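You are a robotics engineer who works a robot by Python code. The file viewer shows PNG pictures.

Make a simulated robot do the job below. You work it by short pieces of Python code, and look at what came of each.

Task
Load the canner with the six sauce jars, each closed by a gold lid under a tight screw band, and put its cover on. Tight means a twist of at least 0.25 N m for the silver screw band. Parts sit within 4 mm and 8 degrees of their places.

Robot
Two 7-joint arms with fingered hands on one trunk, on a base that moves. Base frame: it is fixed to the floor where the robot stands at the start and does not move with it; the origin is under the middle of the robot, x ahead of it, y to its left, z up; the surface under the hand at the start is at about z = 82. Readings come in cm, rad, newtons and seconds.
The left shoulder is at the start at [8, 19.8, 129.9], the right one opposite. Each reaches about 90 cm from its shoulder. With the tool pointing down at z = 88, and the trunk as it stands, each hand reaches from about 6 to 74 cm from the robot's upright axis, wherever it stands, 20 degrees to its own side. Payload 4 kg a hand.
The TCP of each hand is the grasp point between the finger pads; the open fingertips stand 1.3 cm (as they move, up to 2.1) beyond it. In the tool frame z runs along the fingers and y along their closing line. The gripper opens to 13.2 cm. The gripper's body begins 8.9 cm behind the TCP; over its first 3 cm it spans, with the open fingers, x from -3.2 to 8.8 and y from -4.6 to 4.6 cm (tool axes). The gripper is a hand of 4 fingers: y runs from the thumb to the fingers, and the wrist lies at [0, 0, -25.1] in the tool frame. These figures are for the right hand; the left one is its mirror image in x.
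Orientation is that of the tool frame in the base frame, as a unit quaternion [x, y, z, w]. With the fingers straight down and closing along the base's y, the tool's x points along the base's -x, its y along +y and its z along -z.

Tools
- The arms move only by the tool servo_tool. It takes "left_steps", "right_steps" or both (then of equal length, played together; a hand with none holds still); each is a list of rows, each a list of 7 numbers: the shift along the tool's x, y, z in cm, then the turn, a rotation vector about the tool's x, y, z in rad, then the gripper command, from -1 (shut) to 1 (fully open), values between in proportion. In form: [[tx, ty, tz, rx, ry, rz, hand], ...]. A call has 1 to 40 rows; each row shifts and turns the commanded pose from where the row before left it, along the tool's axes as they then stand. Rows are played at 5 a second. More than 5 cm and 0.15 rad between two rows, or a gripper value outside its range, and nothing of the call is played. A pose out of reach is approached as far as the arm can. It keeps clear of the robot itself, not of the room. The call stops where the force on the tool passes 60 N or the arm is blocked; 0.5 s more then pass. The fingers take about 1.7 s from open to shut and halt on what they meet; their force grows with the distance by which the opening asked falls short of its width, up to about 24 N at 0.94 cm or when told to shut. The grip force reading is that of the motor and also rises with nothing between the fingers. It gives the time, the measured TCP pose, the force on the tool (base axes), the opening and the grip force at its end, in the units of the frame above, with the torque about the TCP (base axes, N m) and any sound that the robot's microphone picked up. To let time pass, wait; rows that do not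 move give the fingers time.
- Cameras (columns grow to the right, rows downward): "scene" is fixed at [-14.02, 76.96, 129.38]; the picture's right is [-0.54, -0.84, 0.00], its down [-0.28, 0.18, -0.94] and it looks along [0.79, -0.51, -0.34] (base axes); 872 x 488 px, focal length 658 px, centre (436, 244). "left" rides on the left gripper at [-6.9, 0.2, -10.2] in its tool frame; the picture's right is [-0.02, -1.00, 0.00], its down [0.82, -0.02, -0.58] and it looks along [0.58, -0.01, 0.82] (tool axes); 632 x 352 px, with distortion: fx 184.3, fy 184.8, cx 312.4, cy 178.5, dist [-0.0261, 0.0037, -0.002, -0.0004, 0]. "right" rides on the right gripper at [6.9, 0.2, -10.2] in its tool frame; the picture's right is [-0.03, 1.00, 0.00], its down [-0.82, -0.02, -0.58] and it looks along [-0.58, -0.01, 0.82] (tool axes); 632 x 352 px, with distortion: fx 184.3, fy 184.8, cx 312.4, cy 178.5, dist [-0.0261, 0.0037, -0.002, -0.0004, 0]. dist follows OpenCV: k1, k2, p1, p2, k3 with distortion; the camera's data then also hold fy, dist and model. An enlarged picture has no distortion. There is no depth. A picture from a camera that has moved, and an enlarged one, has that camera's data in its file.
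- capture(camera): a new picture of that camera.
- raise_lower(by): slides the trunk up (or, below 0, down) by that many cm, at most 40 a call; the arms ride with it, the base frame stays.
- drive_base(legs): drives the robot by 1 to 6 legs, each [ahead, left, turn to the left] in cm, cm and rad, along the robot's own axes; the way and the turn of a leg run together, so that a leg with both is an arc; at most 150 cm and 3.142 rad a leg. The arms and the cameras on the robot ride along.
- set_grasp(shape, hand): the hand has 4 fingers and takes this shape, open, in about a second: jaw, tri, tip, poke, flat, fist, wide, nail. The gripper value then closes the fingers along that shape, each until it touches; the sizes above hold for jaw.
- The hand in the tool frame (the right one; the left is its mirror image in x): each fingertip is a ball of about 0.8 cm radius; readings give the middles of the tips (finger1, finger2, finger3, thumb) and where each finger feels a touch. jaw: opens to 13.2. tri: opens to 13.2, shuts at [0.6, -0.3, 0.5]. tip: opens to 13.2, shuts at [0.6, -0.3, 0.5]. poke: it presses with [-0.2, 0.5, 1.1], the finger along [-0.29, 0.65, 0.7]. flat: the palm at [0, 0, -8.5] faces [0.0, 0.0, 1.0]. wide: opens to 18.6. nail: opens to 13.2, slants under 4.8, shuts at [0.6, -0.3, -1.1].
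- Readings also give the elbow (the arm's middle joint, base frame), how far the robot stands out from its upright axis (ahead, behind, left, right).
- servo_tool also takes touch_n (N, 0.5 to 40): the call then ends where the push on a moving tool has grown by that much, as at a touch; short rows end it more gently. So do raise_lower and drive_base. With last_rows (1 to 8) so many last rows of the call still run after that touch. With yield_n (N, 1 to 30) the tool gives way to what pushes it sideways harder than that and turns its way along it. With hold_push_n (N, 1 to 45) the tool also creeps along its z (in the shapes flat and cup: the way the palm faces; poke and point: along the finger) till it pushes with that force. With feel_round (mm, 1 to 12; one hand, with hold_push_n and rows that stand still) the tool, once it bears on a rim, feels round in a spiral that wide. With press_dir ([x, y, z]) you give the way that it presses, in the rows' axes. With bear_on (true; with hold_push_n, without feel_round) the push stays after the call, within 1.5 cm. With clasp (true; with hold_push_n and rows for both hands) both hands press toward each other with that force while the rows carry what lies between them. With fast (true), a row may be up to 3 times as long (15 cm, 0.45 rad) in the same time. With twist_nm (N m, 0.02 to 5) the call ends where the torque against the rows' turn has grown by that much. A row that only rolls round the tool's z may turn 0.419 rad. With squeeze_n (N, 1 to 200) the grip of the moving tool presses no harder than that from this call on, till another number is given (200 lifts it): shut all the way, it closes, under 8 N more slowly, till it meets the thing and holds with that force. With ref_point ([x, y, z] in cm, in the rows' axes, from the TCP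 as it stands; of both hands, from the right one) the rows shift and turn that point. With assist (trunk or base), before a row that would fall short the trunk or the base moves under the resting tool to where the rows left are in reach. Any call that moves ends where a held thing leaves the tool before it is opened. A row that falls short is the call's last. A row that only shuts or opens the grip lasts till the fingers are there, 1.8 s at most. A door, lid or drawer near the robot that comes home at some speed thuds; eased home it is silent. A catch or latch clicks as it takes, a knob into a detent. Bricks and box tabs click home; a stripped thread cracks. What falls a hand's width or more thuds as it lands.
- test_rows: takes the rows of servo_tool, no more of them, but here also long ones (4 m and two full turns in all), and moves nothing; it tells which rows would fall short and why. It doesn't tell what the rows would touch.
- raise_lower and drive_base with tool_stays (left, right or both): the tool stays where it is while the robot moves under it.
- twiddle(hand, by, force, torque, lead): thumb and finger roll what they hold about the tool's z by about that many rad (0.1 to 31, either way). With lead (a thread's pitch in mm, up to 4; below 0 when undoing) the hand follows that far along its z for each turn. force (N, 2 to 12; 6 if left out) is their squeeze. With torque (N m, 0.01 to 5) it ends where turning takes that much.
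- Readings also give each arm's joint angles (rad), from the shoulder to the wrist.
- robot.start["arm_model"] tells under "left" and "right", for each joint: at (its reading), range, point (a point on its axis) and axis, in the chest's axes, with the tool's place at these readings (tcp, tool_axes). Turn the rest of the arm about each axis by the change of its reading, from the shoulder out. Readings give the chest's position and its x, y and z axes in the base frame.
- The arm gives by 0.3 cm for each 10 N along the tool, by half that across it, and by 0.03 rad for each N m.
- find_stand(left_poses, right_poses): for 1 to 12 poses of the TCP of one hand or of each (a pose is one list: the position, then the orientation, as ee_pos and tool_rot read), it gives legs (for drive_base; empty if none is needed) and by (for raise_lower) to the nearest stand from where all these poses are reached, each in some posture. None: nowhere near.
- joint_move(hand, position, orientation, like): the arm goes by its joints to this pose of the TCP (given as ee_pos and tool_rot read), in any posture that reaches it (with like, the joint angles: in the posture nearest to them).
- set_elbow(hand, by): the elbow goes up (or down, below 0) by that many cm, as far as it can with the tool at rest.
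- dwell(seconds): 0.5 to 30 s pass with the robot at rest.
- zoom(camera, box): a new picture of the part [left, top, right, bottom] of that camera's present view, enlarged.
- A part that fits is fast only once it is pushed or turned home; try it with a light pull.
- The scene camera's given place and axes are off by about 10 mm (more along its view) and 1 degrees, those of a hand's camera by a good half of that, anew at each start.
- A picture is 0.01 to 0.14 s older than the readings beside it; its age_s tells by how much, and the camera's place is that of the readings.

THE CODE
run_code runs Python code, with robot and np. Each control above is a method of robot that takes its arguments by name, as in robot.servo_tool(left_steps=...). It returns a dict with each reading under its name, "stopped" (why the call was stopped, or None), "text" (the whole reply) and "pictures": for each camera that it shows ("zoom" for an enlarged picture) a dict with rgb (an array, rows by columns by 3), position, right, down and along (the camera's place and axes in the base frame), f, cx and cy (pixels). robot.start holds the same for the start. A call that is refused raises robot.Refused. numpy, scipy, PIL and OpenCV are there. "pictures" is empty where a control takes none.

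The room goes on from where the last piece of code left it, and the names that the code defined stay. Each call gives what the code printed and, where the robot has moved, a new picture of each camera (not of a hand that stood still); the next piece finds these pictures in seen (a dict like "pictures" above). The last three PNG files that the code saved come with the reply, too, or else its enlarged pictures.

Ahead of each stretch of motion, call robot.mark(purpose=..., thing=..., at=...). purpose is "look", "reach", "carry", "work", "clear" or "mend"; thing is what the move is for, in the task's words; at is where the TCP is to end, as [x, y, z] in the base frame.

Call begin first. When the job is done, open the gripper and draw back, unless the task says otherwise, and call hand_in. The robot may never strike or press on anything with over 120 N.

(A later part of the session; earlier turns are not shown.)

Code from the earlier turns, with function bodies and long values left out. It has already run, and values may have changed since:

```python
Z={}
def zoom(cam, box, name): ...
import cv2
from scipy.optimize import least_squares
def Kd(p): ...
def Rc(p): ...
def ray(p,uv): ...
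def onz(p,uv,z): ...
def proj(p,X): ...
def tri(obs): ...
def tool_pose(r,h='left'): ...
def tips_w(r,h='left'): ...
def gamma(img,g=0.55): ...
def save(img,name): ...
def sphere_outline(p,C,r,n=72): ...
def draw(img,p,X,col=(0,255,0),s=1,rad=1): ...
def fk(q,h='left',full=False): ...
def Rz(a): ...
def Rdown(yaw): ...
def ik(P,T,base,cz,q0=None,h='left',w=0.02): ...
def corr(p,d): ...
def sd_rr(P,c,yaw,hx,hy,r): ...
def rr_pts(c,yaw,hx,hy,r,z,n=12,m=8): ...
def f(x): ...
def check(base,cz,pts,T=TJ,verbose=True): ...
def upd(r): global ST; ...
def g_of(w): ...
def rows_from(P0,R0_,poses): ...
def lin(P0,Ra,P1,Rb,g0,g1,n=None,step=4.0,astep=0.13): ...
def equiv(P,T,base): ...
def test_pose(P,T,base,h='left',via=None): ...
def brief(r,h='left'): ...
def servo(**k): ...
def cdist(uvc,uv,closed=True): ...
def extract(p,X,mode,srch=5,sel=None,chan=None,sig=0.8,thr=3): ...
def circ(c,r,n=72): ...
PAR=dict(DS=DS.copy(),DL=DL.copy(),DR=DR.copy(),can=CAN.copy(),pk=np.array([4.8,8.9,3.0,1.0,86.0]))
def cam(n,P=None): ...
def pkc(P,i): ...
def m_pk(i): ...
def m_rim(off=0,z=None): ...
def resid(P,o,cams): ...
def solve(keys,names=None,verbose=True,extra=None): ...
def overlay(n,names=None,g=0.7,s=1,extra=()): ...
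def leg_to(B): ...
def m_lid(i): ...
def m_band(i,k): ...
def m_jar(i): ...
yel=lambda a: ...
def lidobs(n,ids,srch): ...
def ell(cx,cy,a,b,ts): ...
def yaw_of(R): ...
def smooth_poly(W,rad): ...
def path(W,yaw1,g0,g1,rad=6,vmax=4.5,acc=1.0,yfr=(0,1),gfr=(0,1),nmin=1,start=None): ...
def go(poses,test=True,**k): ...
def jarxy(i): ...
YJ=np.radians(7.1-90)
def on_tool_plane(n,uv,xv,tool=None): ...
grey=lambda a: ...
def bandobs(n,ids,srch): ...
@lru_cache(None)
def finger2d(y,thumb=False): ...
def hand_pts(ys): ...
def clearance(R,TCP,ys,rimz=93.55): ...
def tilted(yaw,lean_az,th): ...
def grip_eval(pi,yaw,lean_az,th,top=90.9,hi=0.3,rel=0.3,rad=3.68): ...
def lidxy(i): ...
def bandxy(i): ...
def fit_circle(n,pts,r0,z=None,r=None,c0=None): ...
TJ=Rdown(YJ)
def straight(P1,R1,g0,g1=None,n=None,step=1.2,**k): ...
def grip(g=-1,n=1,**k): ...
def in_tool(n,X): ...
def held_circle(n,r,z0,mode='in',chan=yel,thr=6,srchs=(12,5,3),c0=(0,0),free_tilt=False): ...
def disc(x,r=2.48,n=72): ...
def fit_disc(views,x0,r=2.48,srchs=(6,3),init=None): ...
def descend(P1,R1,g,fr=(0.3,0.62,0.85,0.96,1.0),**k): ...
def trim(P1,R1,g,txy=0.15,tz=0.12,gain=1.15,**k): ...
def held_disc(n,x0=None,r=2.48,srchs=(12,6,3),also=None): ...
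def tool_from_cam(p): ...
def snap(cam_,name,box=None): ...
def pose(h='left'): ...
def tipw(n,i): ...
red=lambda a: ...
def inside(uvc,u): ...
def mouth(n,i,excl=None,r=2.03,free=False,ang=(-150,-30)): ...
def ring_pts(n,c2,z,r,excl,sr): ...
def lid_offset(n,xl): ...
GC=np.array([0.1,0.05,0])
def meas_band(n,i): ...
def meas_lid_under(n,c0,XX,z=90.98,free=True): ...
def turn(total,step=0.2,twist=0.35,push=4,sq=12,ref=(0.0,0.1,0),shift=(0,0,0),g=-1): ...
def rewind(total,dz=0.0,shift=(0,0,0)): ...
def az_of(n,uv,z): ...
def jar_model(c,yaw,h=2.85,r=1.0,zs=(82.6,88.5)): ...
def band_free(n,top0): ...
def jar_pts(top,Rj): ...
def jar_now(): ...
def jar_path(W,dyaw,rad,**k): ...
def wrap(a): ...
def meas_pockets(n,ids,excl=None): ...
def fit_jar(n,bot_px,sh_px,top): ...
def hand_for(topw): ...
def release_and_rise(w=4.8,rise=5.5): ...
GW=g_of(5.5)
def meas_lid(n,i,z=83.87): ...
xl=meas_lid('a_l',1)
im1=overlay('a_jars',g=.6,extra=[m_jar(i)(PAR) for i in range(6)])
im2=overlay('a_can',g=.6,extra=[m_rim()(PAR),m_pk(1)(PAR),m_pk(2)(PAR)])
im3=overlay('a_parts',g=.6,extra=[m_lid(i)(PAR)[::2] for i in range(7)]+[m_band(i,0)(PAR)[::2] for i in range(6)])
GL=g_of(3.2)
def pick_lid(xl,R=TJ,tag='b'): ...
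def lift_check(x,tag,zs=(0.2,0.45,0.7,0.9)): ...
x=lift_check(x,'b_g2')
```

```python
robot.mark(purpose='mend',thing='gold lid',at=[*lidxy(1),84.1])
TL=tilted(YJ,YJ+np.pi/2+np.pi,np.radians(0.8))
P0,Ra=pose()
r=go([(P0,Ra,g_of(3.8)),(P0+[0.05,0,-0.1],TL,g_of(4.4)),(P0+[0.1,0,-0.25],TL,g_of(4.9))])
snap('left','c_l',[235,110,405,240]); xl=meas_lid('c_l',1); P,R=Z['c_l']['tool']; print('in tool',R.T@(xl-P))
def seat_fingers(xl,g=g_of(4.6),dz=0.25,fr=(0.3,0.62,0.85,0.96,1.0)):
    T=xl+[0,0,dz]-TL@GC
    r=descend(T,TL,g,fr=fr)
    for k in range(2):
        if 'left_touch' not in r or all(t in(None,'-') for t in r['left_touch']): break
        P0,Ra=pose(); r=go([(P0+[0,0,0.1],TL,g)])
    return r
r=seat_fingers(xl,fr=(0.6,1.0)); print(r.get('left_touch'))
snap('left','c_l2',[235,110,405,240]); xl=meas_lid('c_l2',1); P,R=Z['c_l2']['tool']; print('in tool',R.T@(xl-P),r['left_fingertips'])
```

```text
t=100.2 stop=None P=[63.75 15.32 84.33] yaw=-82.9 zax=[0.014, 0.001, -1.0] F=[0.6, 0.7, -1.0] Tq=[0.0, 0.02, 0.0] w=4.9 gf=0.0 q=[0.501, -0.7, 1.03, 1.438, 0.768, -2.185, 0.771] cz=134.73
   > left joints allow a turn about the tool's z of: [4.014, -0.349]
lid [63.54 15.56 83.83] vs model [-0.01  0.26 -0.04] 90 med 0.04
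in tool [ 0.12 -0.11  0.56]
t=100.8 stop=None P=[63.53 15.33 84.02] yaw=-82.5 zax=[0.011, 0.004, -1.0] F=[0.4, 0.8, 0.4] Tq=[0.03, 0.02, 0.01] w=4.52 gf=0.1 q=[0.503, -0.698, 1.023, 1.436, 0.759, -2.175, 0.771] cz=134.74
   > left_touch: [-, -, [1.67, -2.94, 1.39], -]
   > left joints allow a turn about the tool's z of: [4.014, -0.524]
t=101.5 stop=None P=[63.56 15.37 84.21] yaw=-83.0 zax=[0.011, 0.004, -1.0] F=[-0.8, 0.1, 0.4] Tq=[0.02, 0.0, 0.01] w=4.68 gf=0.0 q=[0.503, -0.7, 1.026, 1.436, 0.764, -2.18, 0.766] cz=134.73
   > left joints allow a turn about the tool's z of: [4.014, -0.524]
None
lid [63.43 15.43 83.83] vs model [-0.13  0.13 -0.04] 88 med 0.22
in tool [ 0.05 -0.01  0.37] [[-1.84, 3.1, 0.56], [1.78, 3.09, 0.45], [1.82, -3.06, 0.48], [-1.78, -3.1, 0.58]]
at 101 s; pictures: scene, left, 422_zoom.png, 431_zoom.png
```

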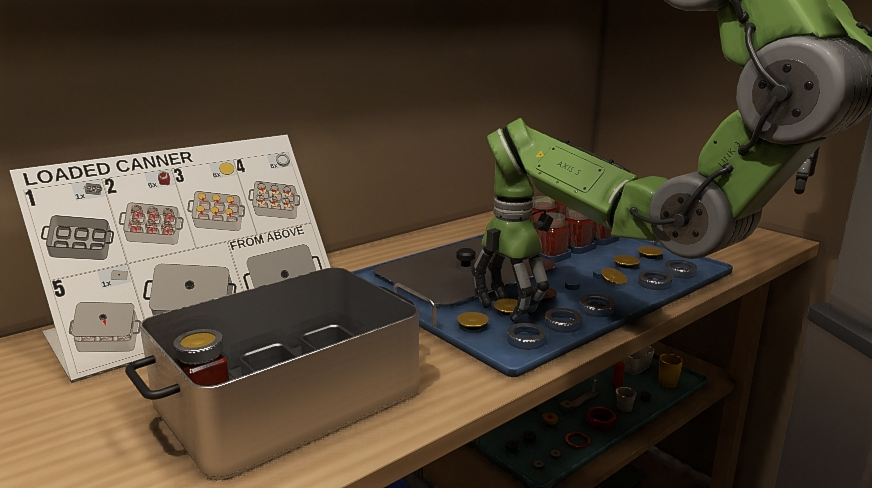

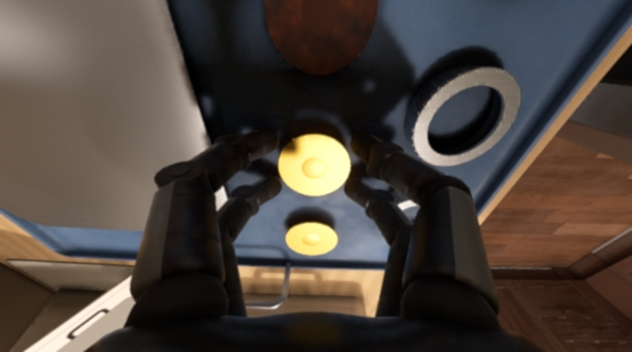

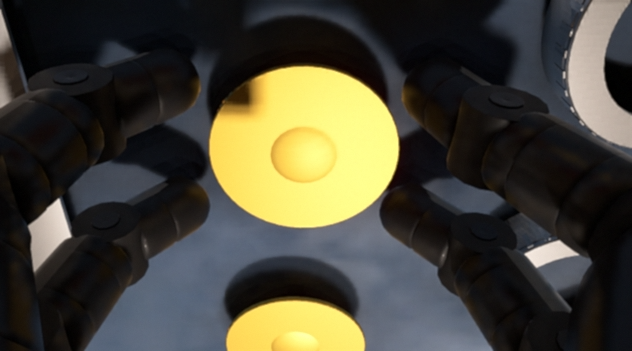

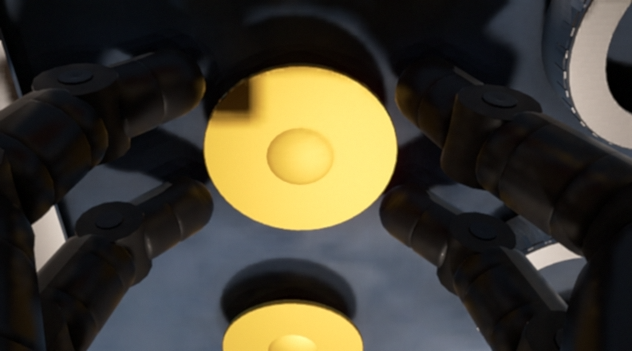

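```python
P0,Ra=pose(); T=xl+[0,0,0.17]-TL@GC
r=go([(T,TL,g_of(4.6))])
GL=g_of(3.2)
r=grip(GL,squeeze_n=5)
snap('left','c_g',[235,110,405,240]); x=held_disc('c_g')
save(overlay('c_g',s=2,extra=[disc(x)])[40:560,250:950],'o1')
```

```text
t=102.2 stop=None P=[63.42 15.24 84.19] yaw=-83.1 zax=[0.01, 0.002, -1.0] F=[0.3, 0.4, 1.3] Tq=[0.01, 0.02, -0.01] w=4.67 gf=0.0 q=[0.497, -0.702, 1.023, 1.438, 0.759, -2.175, 0.768] cz=134.74
   > left_touch: [-, -, [1.67, -3.03, 1.38], -]
   > left joints allow a turn about the tool's z of: [4.014, -0.349]
t=103.5 stop=None P=[63.56 15.25 83.99] yaw=-83.0 zax=[0.011, 0.004, -1.0] F=[0.1, -0.5, 0.1] Tq=[0.03, 0.01, -0.01] w=2.67 gf=0.0 q=[0.497, -0.7, 1.021, 1.436, 0.759, -2.173, 0.766] cz=134.73
   > left joints allow a turn about the tool's z of: [4.014, -0.349]
tips [[-1.78, 1.68, 0.37], [1.77, 1.7, 0.46], [1.75, -1.83, 0.47], [-1.83, -2.01, 0.4]]
disc [63.88 15.48 84.58] tilt 13.6 down az -170.8 rms 0.62 [70] zrange 84.0 85.17
in tool [ 0.09  0.49 -0.47] dist,angle [(1.13, 72), (1.31, 70), (0.64, 48), (0.82, 30)]
at 104 s; pictures: scene, left, o1.png
```

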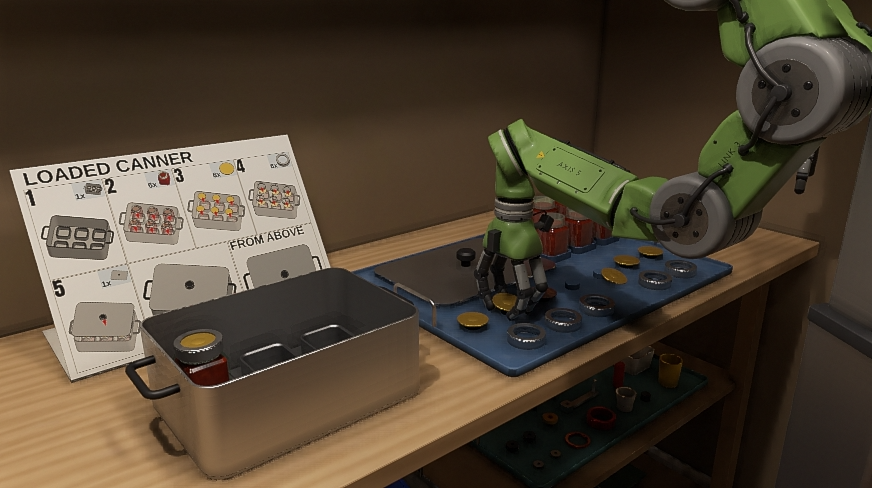

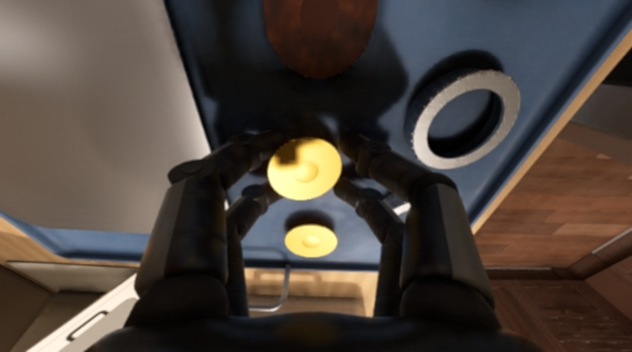

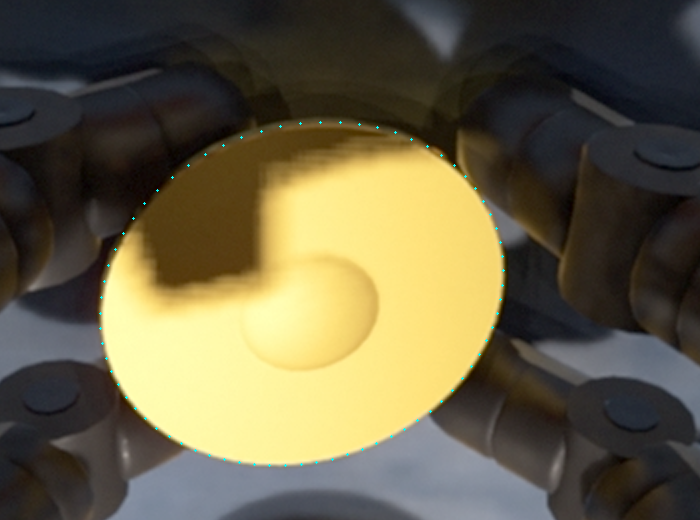

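```python
GL=g_of(2.1)
robot.mark(purpose='carry',thing='gold lid',at=[*jarxy(0),91.6])
x=lift_check(x,'c_g2')
```

```text
t=105.4 stop=stopped in row 4 (left hand): the held thing left the tool; the commanded pose is now the measured one P=[63.48 15.21 84.83] yaw=-83.0 zax=[0.01, 0.002, -1.0] F=[0.1, 0.0, 0.3] Tq=[0.04, 0.0, -0.03] w=2.05 gf=0.0 q=[0.497, -0.712, 1.047, 1.442, 0.777, -2.201, 0.784] cz=134.73
   > left joints allow a turn about the tool's z of: [4.014, -0.175]
   > stopped in row 4 (left hand): the held thing left the tool; the commanded pose is now the measured one
[[-1.78, 1.87, 0.5], [1.8, 1.87, 0.46], [1.81, -1.79, 0.5], [-1.72, -1.82, 0.51]]
disc [63.84 15.47 84.57] tilt 30.7 down az -174.8 rms 0.97 [68] zrange 83.3 85.83
in tool [0.05 0.52 0.15] dist,angle [(1.09, 65), (1.02, 64), (0.93, -43), (0.9, -40)]
at 105 s; pictures: scene, left, o1.png
```

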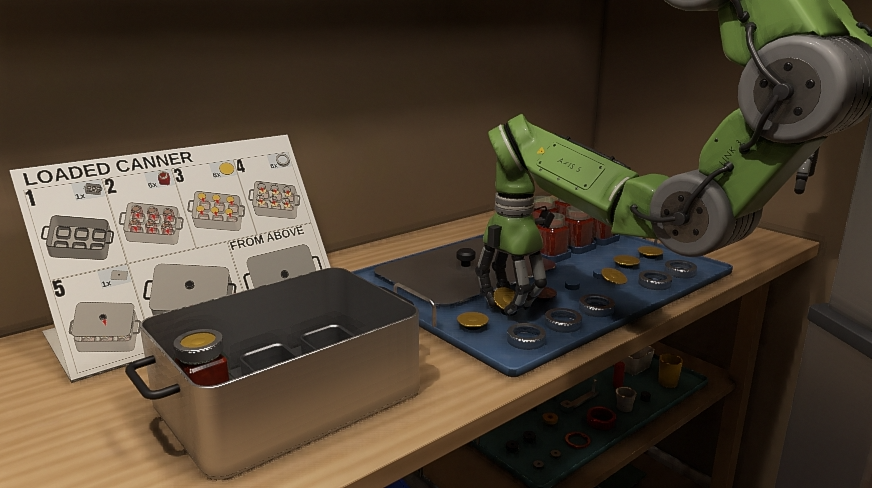

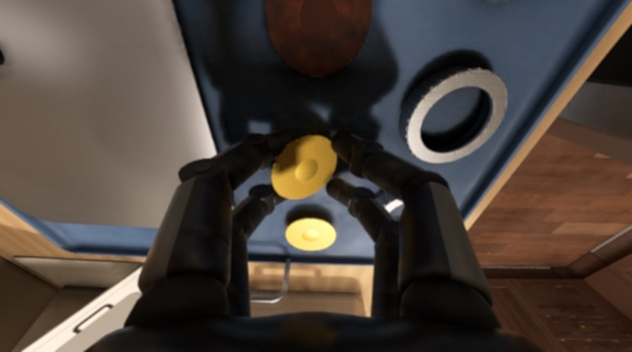

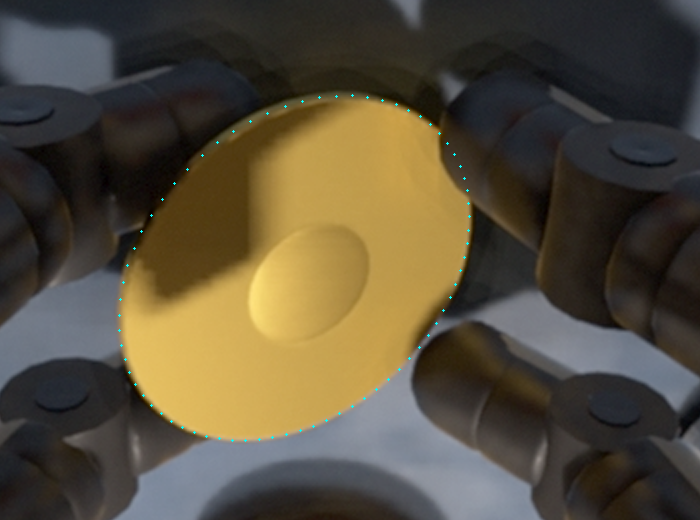

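```python
robot.mark(purpose='mend',thing='gold lid',at=[*lidxy(1),84.05])
P0,Ra=pose()
r=go([(P0+[0,0,-0.1],TL,g_of(2.5)),(P0+[0,0,-0.2],TL,g_of(2.95)),(P0+[0.03,0,-0.3],TL,g_of(3.4)),(P0+[0.06,0,-0.4],TL,g_of(3.85)),(P0+[0.1,0,-0.45],TL,g_of(4.3)),(P0+[0.1,0,-0.5],TL,g_of(4.9))])
snap('left','d_l',[235,110,405,240]); x=held_disc('d_l',np.r_[lidxy(1),83.85,0,0],srchs=(25,10,4)); P,R=Z['d_l']['tool']
save(overlay('d_l',s=2,extra=[disc(x)])[40:560,250:950],'o1')
```

```text
t=107.1 stop=None P=[63.62 15.3  84.31] yaw=-83.0 zax=[0.011, 0.004, -1.0] F=[-0.1, -0.5, -0.3] Tq=[0.01, -0.02, 0.01] w=4.78 gf=0.1 q=[0.499, -0.703, 1.035, 1.435, 0.766, -2.185, 0.773] cz=134.73
   > left joints allow a turn about the tool's z of: [4.014, -0.349]
disc [64.29 15.47 83.97] tilt 6.3 down az 153.1 rms 0.5 [71] zrange 83.7 84.24
in tool [0.06 0.77 0.39] dist,angle [(0.66, 29), (0.47, 17), (1.86, -1), (1.88, 1)]
at 107 s; pictures: scene, left, o1.png
```

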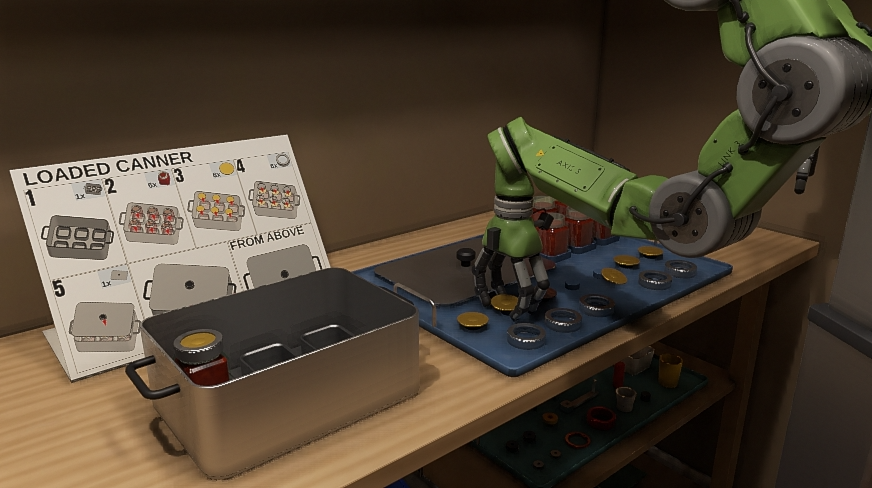

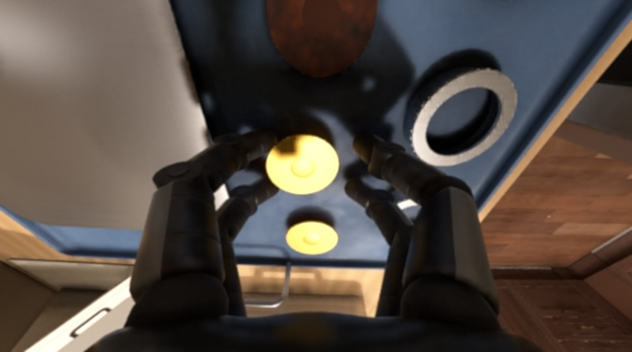

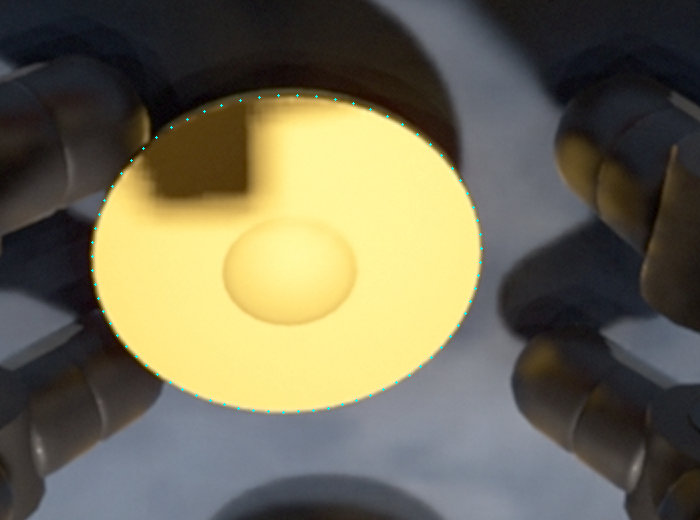

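```python
TL=tilted(YJ,YJ+np.pi/2+np.pi,np.radians(0.5))
P0,Ra=pose()
r=go([(P0+[0.3,0.05,-0.05],TL,g_of(5.3)),(P0+[0.45,0.05,-0.15],TL,g_of(5.3))])
snap('left','d_l',[235,110,405,240]); PAR['lid'][2:4]=[64.25,15.45]; xl=meas_lid('d_l',1); P,R=Z['d_l']['tool']; t=R.T@(xl-P); print('in tool',t,r.get('left_touch'))
```

```text
t=107.9 stop=None P=[64.15 15.32 84.08] yaw=-83.0 zax=[0.01, 0.002, -1.0] F=[0.9, -0.3, 0.4] Tq=[0.01, -0.01, 0.02] w=5.22 gf=0.1 q=[0.499, -0.682, 1.028, 1.415, 0.763, -2.178, 0.77] cz=134.74
   > left joints allow a turn about the tool's z of: [4.014, -0.698]
lid [64.31 15.45 83.86] vs model [ 0.06 -0.   -0.01] 90 med 0.21
in tool [0.08 0.29 0.28] None
at 108 s; pictures: scene, left, 458_zoom.png
```

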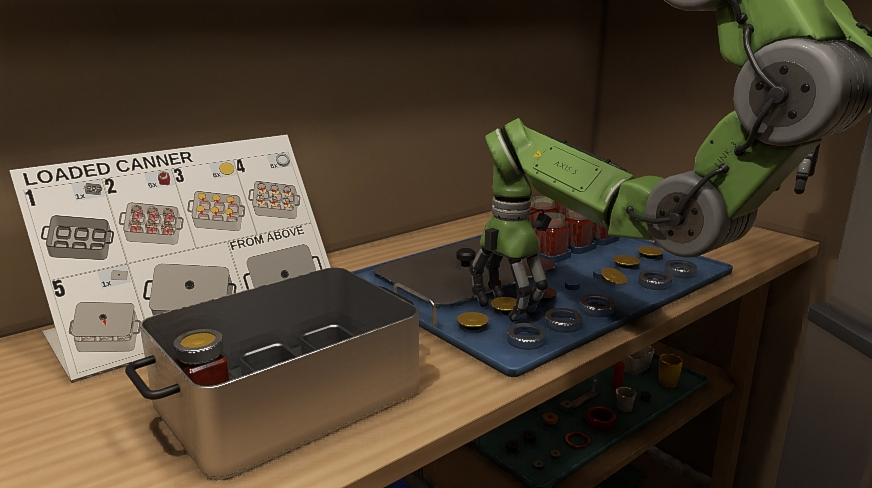

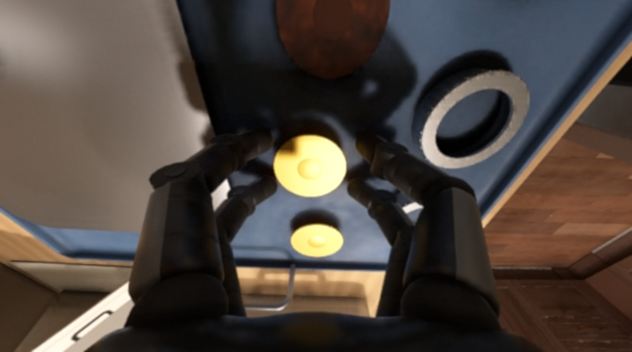

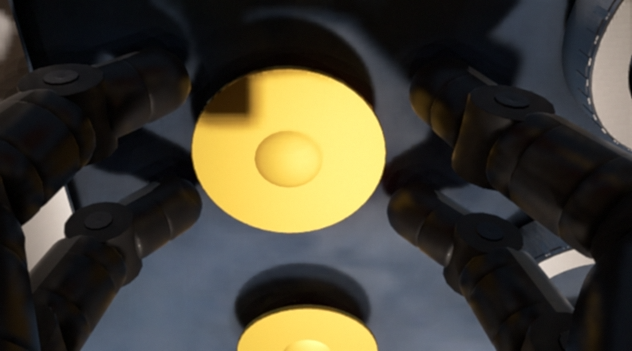

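```python
GL=g_of(3.25)
def ramp_close(w0=5.2,w1=3.25,sq=3):
    ws=[w for w in (4.9,4.55,4.2,3.95) if w<w0-0.2]+list(np.linspace(3.8,w1,7))+[w1]*2
    r=servo(left_steps=[[0.002*(-1)**k,0,0,0,0,0,g_of(w)] for k,w in enumerate(ws)],squeeze_n=sq); print(r['left_fingertips']); return r
r=ramp_close()
snap('left','d_g',[235,110,405,240]); x=held_disc('d_g')
save(overlay('d_g',s=2,extra=[disc(x)])[40:560,250:950],'o1')
```

```text
t=111.0 stop=None P=[64.14 15.31 84.08] yaw=-83.0 zax=[0.011, 0.004, -1.0] F=[0.0, -0.4, 0.1] Tq=[-0.02, 0.03, -0.01] w=3.15 gf=0.3 q=[0.499, -0.682, 1.028, 1.415, 0.763, -2.178, 0.77] cz=134.73
   > left joints allow a turn about the tool's z of: [4.014, -0.698]
[[-1.77, 2.24, 0.54], [1.78, 2.19, 0.48], [1.76, -2.27, 0.54], [-1.77, -2.32, 0.51]]
disc [63.73 15.48 84.18] tilt 18.4 down az 24.1 rms 0.64 [68] zrange 83.4 84.97
in tool [ 0.19 -0.27 -0.06] dist,angle [(0.76, 9), (0.62, -23), (1.05, 74), (1.37, 68)]
at 111 s; pictures: scene, left, o1.png
```

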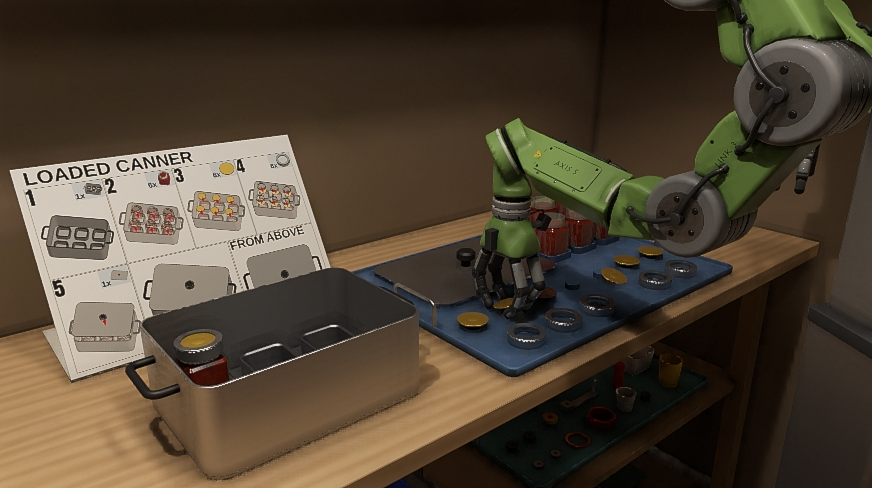

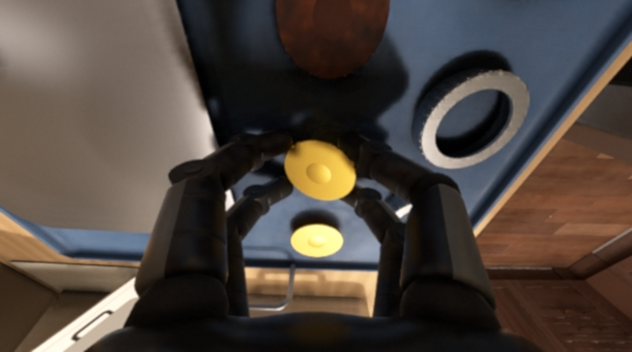

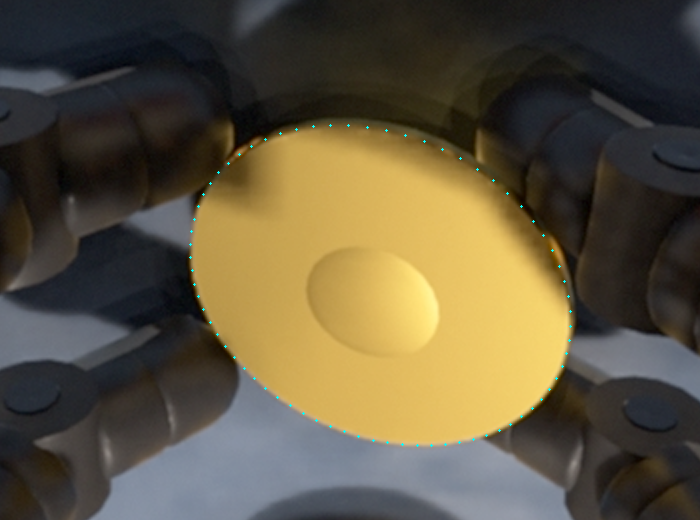

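```python
robot.mark(purpose='mend',thing='gold lid',at=[*lidxy(1),86.8])
P0,Ra=pose()
r=go([(P0+[0.05,0,0],TL,g_of(3.7)),(P0+[0.1,0,0],TL,g_of(4.3)),(P0+[0.1,0,0],TL,g_of(5.0)),(P0+[0.05,0,0],TL,g_of(5.8)),(P0+[-0.1,0,0],TL,g_of(6.5)),(P0+[-0.2,0,0.1],TL,g_of(6.8)),(P0+[-0.4,0,0.9],TJ,g_of(6.8)),(P0+[-0.6,0,2.0],TJ,g_of(6.8)),(P0+[-0.6,0,2.7],TJ,g_of(6.8))])
PAR['lid'][2:4]=[63.5,15.45]; snap('left','e_l',[235,70,405,210]); x=fit_disc(['e_l'],np.r_[lidxy(1),83.85,0,0],srchs=(25,10,4))
r=upd(robot.set_grasp(shape='nail',hand='left')); brief(r); print(r['left_fingertips'])
r=grip(g_of(4.8))
save(gamma(snap('scene','e_s',[465,250,565,320])['rgb'],.6),'o2'); snap('left','e_l2',[215,70,425,240]); save(cv2.resize(gamma(Z['e_l2']['rgb'],.6),None,fx=2,fy=2),'o1')
```

```text
t=114.1 stop=None P=[63.55 15.18 86.71] yaw=-82.8 zax=[-0.001, -0.004, -1.0] F=[-0.7, -0.3, -0.8] Tq=[0.03, 0.01, 0.02] w=6.7 gf=0.1 q=[0.497, -0.738, 1.131, 1.421, 0.84, -2.292, 0.846] cz=134.73
   > left joints allow a turn about the tool's z of: [4.189, 0.0]
disc [63.9  15.45 83.79] tilt 0.4 down az 7.9 rms 0.1 [72] zrange 83.77 83.8
t=115.0 stop=None P=[63.56 15.21 86.76] yaw=-82.8 zax=[-0.004, -0.005, -1.0] F=[-0.3, -0.6, 0.2] Tq=[-0.01, 0.0, -0.01] w=12.68 gf=0.1 q=[0.499, -0.738, 1.133, 1.421, 0.84, -2.293, 0.846] cz=134.73
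[[-1.82, 7.35, 0.6], [1.78, 7.27, 0.55], [1.77, -7.42, 0.58], [-1.75, -7.26, 0.46]]
t=117.3 stop=None P=[63.56 15.21 86.76] yaw=-82.8 zax=[-0.004, -0.005, -1.0] F=[-0.1, -0.5, -0.2] Tq=[0.02, 0.06, 0.0] w=4.84 gf=0.0 q=[0.499, -0.738, 1.133, 1.421, 0.84, -2.293, 0.846] cz=134.73
   > left joints allow a turn about the tool's z of: [4.189, 0.0]
tips [[-1.85, 3.07, -1.11], [1.8, 3.18, -1.02], [1.82, -3.1, -1.07], [-1.8, -3.22, -0.95]]
at 117 s; pictures: scene, left, o2.png, o1.png
```

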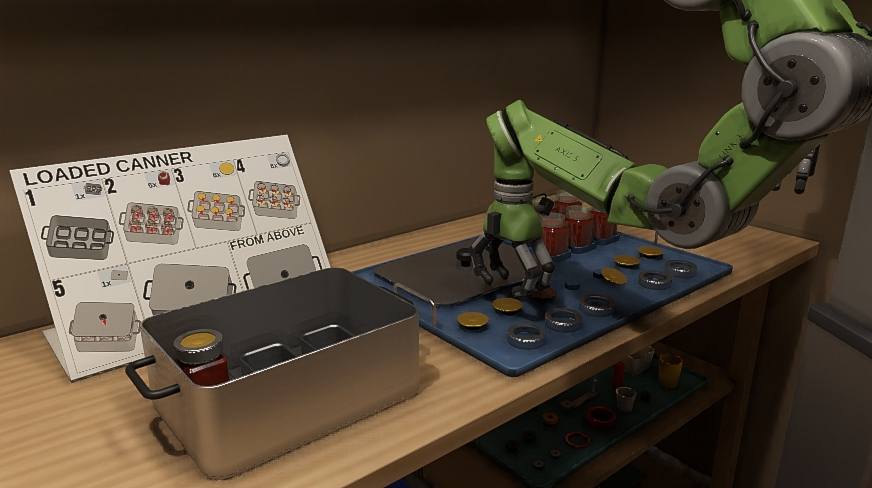

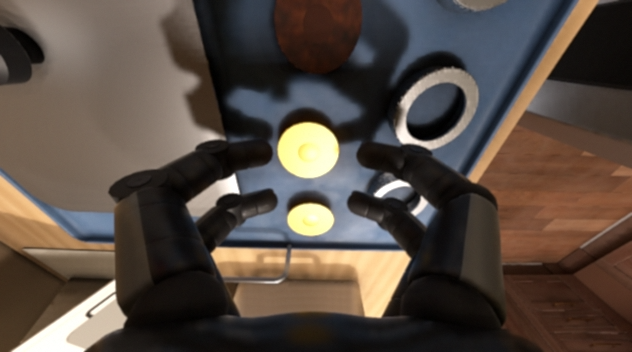

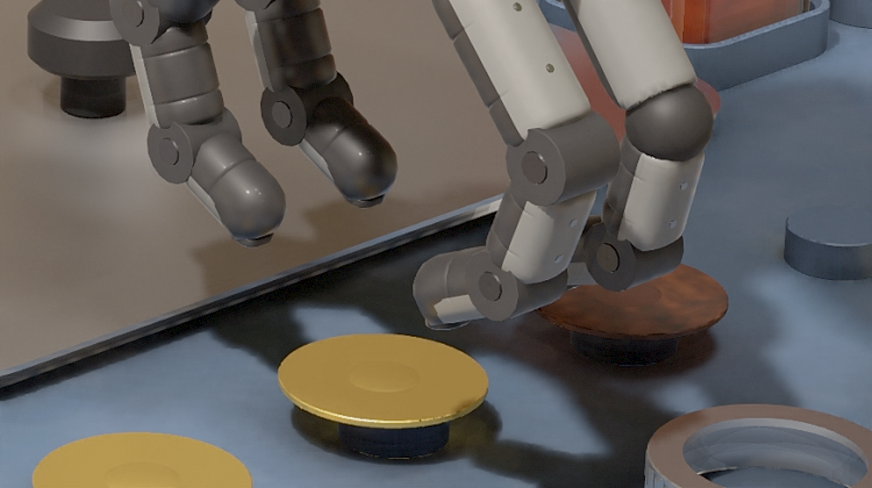

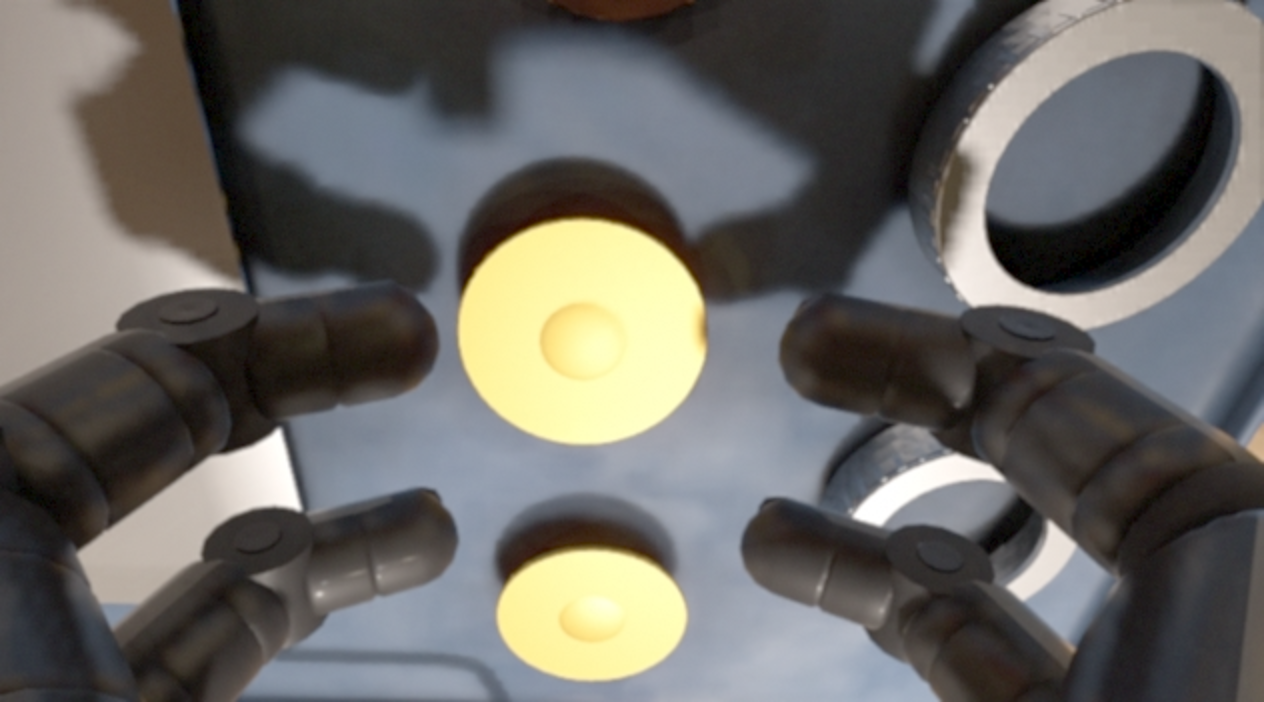

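```python
print('DIP',on_tool_plane('e_s',[(167,152),(492,287)],2.8),'nail',on_tool_plane('e_s',[(262,243),(432,327)],2.2))
GN=g_of(4.8)
PAR['lid'][2:4]=[63.9,15.45]
snap('left','e_l',[235,70,405,210]); xl=meas_lid('e_l',1)
robot.mark(purpose='reach',thing='gold lid',at=[*xl[:2],83.25])
T=xl+[0,0,-0.6]-TJ@GC
r=descend(T,TJ,GN)
snap('left','e_l3',[235,110,405,250]); xl=meas_lid('e_l3',1); P,R=Z['e_l3']['tool']; t=R.T@(xl-P); print('in tool',t)
if abs(t[2]+0.6)<0.15 and np.hypot(t[0]-0.1,t[1]-0.05)<0.25:
    r=grip(-1,squeeze_n=5)
    snap('left','e_g',[235,110,405,250]); x=held_disc('e_g',np.r_[xl,0,0],srchs=(8,3))
    save(overlay('e_g',s=2,extra=[disc(x)])[40:600,250:950],'o1'); save(gamma(snap('scene','e_s2',[475,280,545,320])['rgb'],.6),'o2')
```

```text
DIP [[ 2.8   5.12 -2.06]
 [ 2.8  -5.26 -2.13]] nail [[ 2.2   2.49 -0.44]
 [ 2.2  -2.97 -0.2 ]]
lid [63.91 15.42 83.84] vs model [ 0.01 -0.03 -0.03] 90 med 0.2
t=118.5 stop=None P=[63.95 15.47 83.37] yaw=-82.8 zax=[-0.002, 0.001, -1.0] F=[-0.5, -0.2, 0.6] Tq=[-0.03, 0.01, 0.0] w=4.88 gf=0.0 q=[0.503, -0.674, 1.023, 1.388, 0.749, -2.159, 0.759] cz=134.73
   > left joints allow a turn about the tool's z of: [3.84, -0.873]
lid [63.99 15.49 83.75] vs model [ 0.09  0.04 -0.12] 87 med 0.22
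in tool [-0.07 -0.02 -0.58]
t=119.8 stop=None P=[63.94 15.3  83.3 ] yaw=-82.9 zax=[-0.0, 0.006, -1.0] F=[0.6, 1.3, 2.5] Tq=[0.04, 0.06, -0.02] w=3.0 gf=5.2 q=[0.501, -0.674, 1.025, 1.391, 0.749, -2.159, 0.759] cz=134.74
   > left_touch: [[-1.45, 1.8, -0.51], [1.47, 1.83, -0.51], [1.49, -1.9, -0.5], [-1.37, -2.03, -0.49]]
   > left joints allow a turn about the tool's z of: [3.84, -0.873]
tips [[-1.87, 2.12, -1.15], [1.88, 2.2, -1.07], [1.84, -2.35, -1.05], [-1.85, -2.42, -1.09]]
disc [63.99 15.63 83.71] tilt 0.2 down az -129.4 rms 0.69 [51] zrange 83.7 83.71
in tool [ 0.13 -0.03 -0.41] dist,angle [(0.87, -59), (0.75, -62), (0.77, -58), (0.93, -47)]
at 120 s; pictures: scene, left, o1.png, o2.png
```

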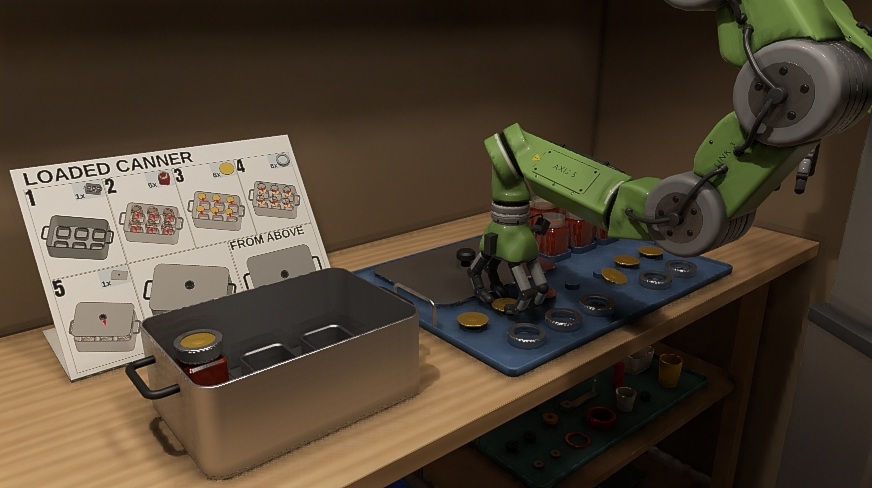

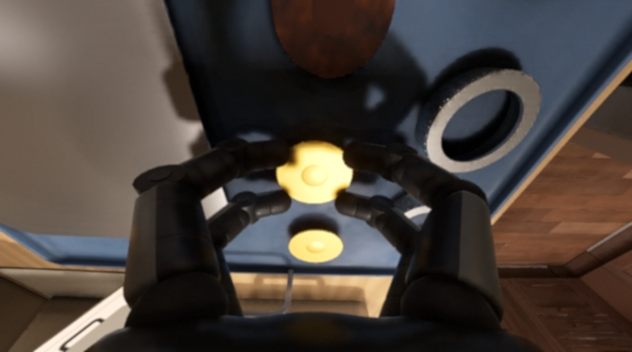

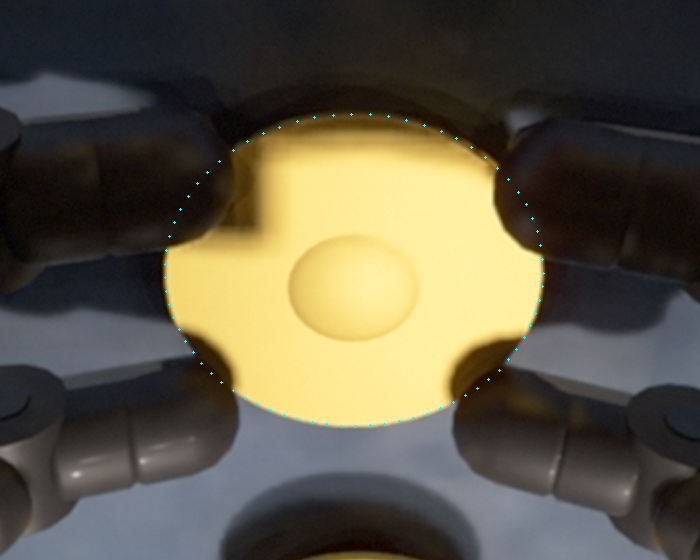

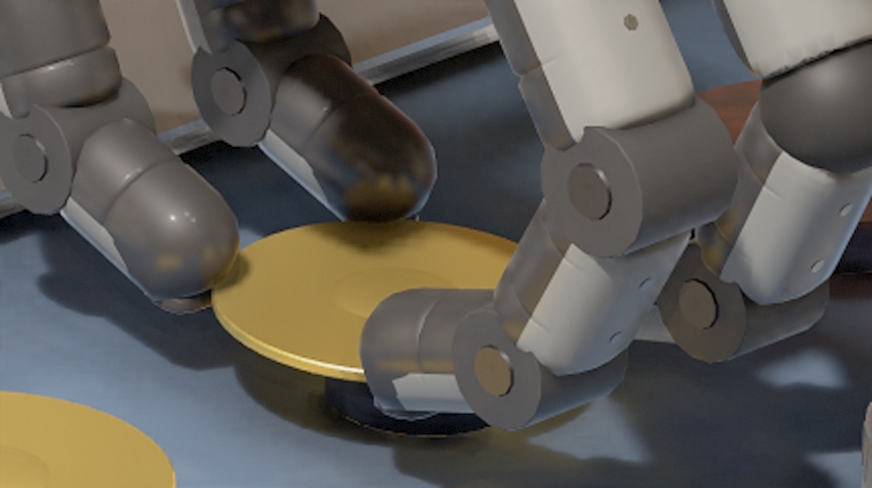

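```python
robot.mark(purpose='carry',thing='gold lid',at=[*jarxy(0),90.8])
GL=-1
x=lift_check(x,'e_g2',zs=(0.15,0.35,0.6,0.85,1.05,1.1))
save(gamma(snap('scene','e_s2',[475,275,545,315])['rgb'],.6),'o2')
```

```text
t=121.5 stop=None P=[64.05 15.22 84.42] yaw=-82.9 zax=[-0.002, 0.004, -1.0] F=[-0.6, -0.2, 0.2] Tq=[0.01, -0.03, -0.01] w=2.96 gf=4.9 q=[0.497, -0.695, 1.059, 1.398, 0.771, -2.197, 0.787] cz=134.73
   > left_touch: [[-1.57, 1.7, -0.49], [1.47, 1.71, -0.55], [1.46, -1.85, -0.51], [-1.31, -1.97, -0.41]]
   > left joints allow a turn about the tool's z of: [4.014, -0.524]
[[-1.87, 2.12, -1.15], [1.88, 2.2, -1.07], [1.84, -2.35, -1.05], [-1.85, -2.42, -1.09]]
disc [63.74 15.57 84.64] tilt 2.4 down az 138.5 rms 1.17 [51] zrange 84.54 84.75
in tool [ 0.25 -0.06 -0.34] dist,angle [(0.9, -51), (0.79, -67), (0.87, -69), (1.01, -47)]
at 121 s; pictures: scene, left, o1.png, o2.png
```

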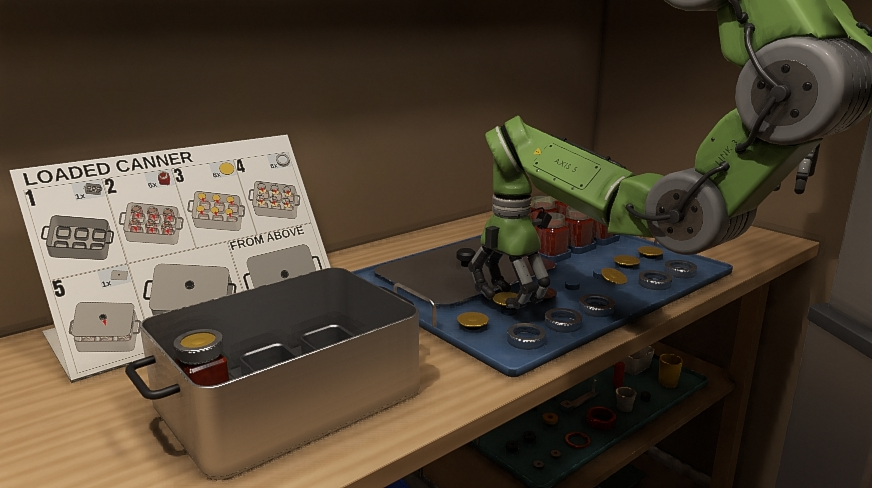

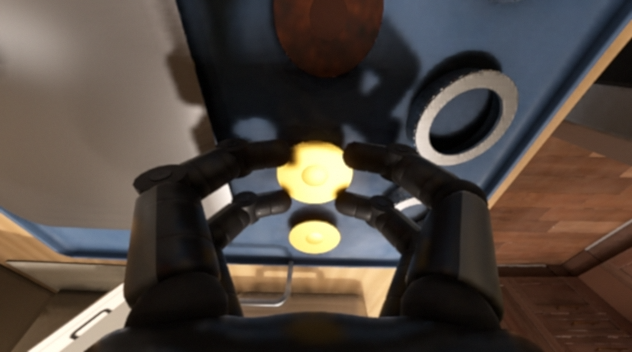

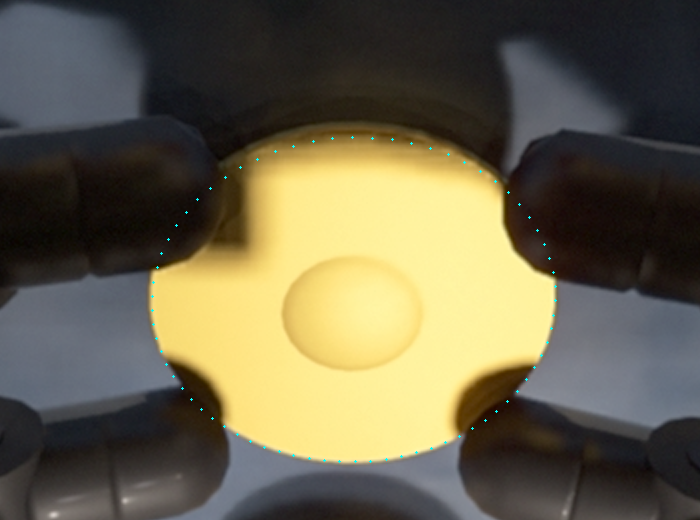

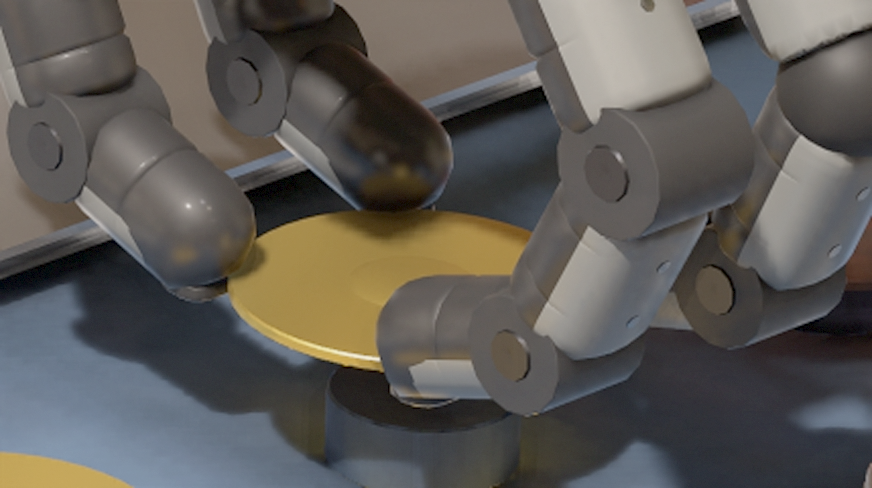

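```python
nyel=lambda a:200*((a[...,0]+a[...,1])/2-a[...,2])/(a.sum(2)/3+40)
def held_lid(n):
    P,R=Z[n]['tool']; c=cam(n); x=np.array([0.12,-0.02,-0.42]); tips=Z[n]['tips']
    balls=[proj(c,sphere_outline(c,P+R@t,0.85,30)) for t in tips]
    def X(x): return P+circ(x,2.47,120)@R.T
    for sr in (8,4,3):
        pts=extract(c,X(x),'in',sr,sel=lambda u,_:all(inside(b,u)<-6 for b in balls),chan=nyel,thr=6)
        s=least_squares(lambda y:np.r_[cdist(proj(c,X(y)),pts),(y[2]+0.42)/0.05],x,loss='cauchy',f_scale=0.7); x=s.x
    print('held lid',x,len(pts),'med',np.median(abs(s.fun)).round(2)); return x,X(x)
hl,HX=held_lid('e_g2')
def carry_lid(j,via):
    P0,Ra=pose(); tgt=jarxy(j)-(TJ@np.r_[hl[:2],0])[:2]
    r=go(path(via+[np.r_[tgt,94.2],np.r_[tgt,93.2]],YJ,-1,-1,rad=[3]+[6]*(len(via)-1)+[3],acc=0.8))
    return r
def look_mouth(j,tag):
    snap('left',tag,[235,80,405,240]); hl,HX=held_lid(tag); m,Xm=mouth(tag,j,HX,r=2.04)
    P,R=Z[tag]['tool']; lw=P+R@hl; print('lid-mouth',lw[:2]-m[:2],'height',lw[2]-PAR['jarg'][1])
    save(overlay(tag,s=2,extra=[HX[::2],Xm,circ(np.r_[m[:2],90.87],2.47,60)])[80:620,300:900],'o1'); return hl,m,lw
P0=pose()[0]
r=carry_lid(0,[P0+[0.8,-0.8,4],np.r_[72,5,94.2]])
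hl,m,lw=look_mouth(0,'f_l')
```

```text
held lid [ 0.08 -0.03 -0.49] 66 med 0.24
t=124.5 stop=None P=[79.66 -8.   93.26] yaw=-82.9 zax=[0.003, 0.003, -1.0] F=[-0.4, 0.1, -0.4] Tq=[0.0, -0.02, -0.01] w=2.94 gf=4.9 q=[-0.037, 0.098, 1.04, 0.689, 0.84, -2.302, 1.388] cz=134.58
   > left_touch: [[-1.51, 1.71, -0.49], [1.37, 1.79, -0.47], [1.51, -1.97, -0.59], [-1.47, -1.99, -0.42]]
   > left joints allow a turn about the tool's z of: [4.712, -1.745]
held lid [ 0.09 -0.03 -0.4 ] 65 med 0.2
mouth [79.55 -7.77  2.04] 38 rms 0.005 vs model [-0.09  0.08]
lid-mouth [-0.01 -0.12] height 2.6448033456975395
at 124 s; pictures: scene, left, o1.png
```

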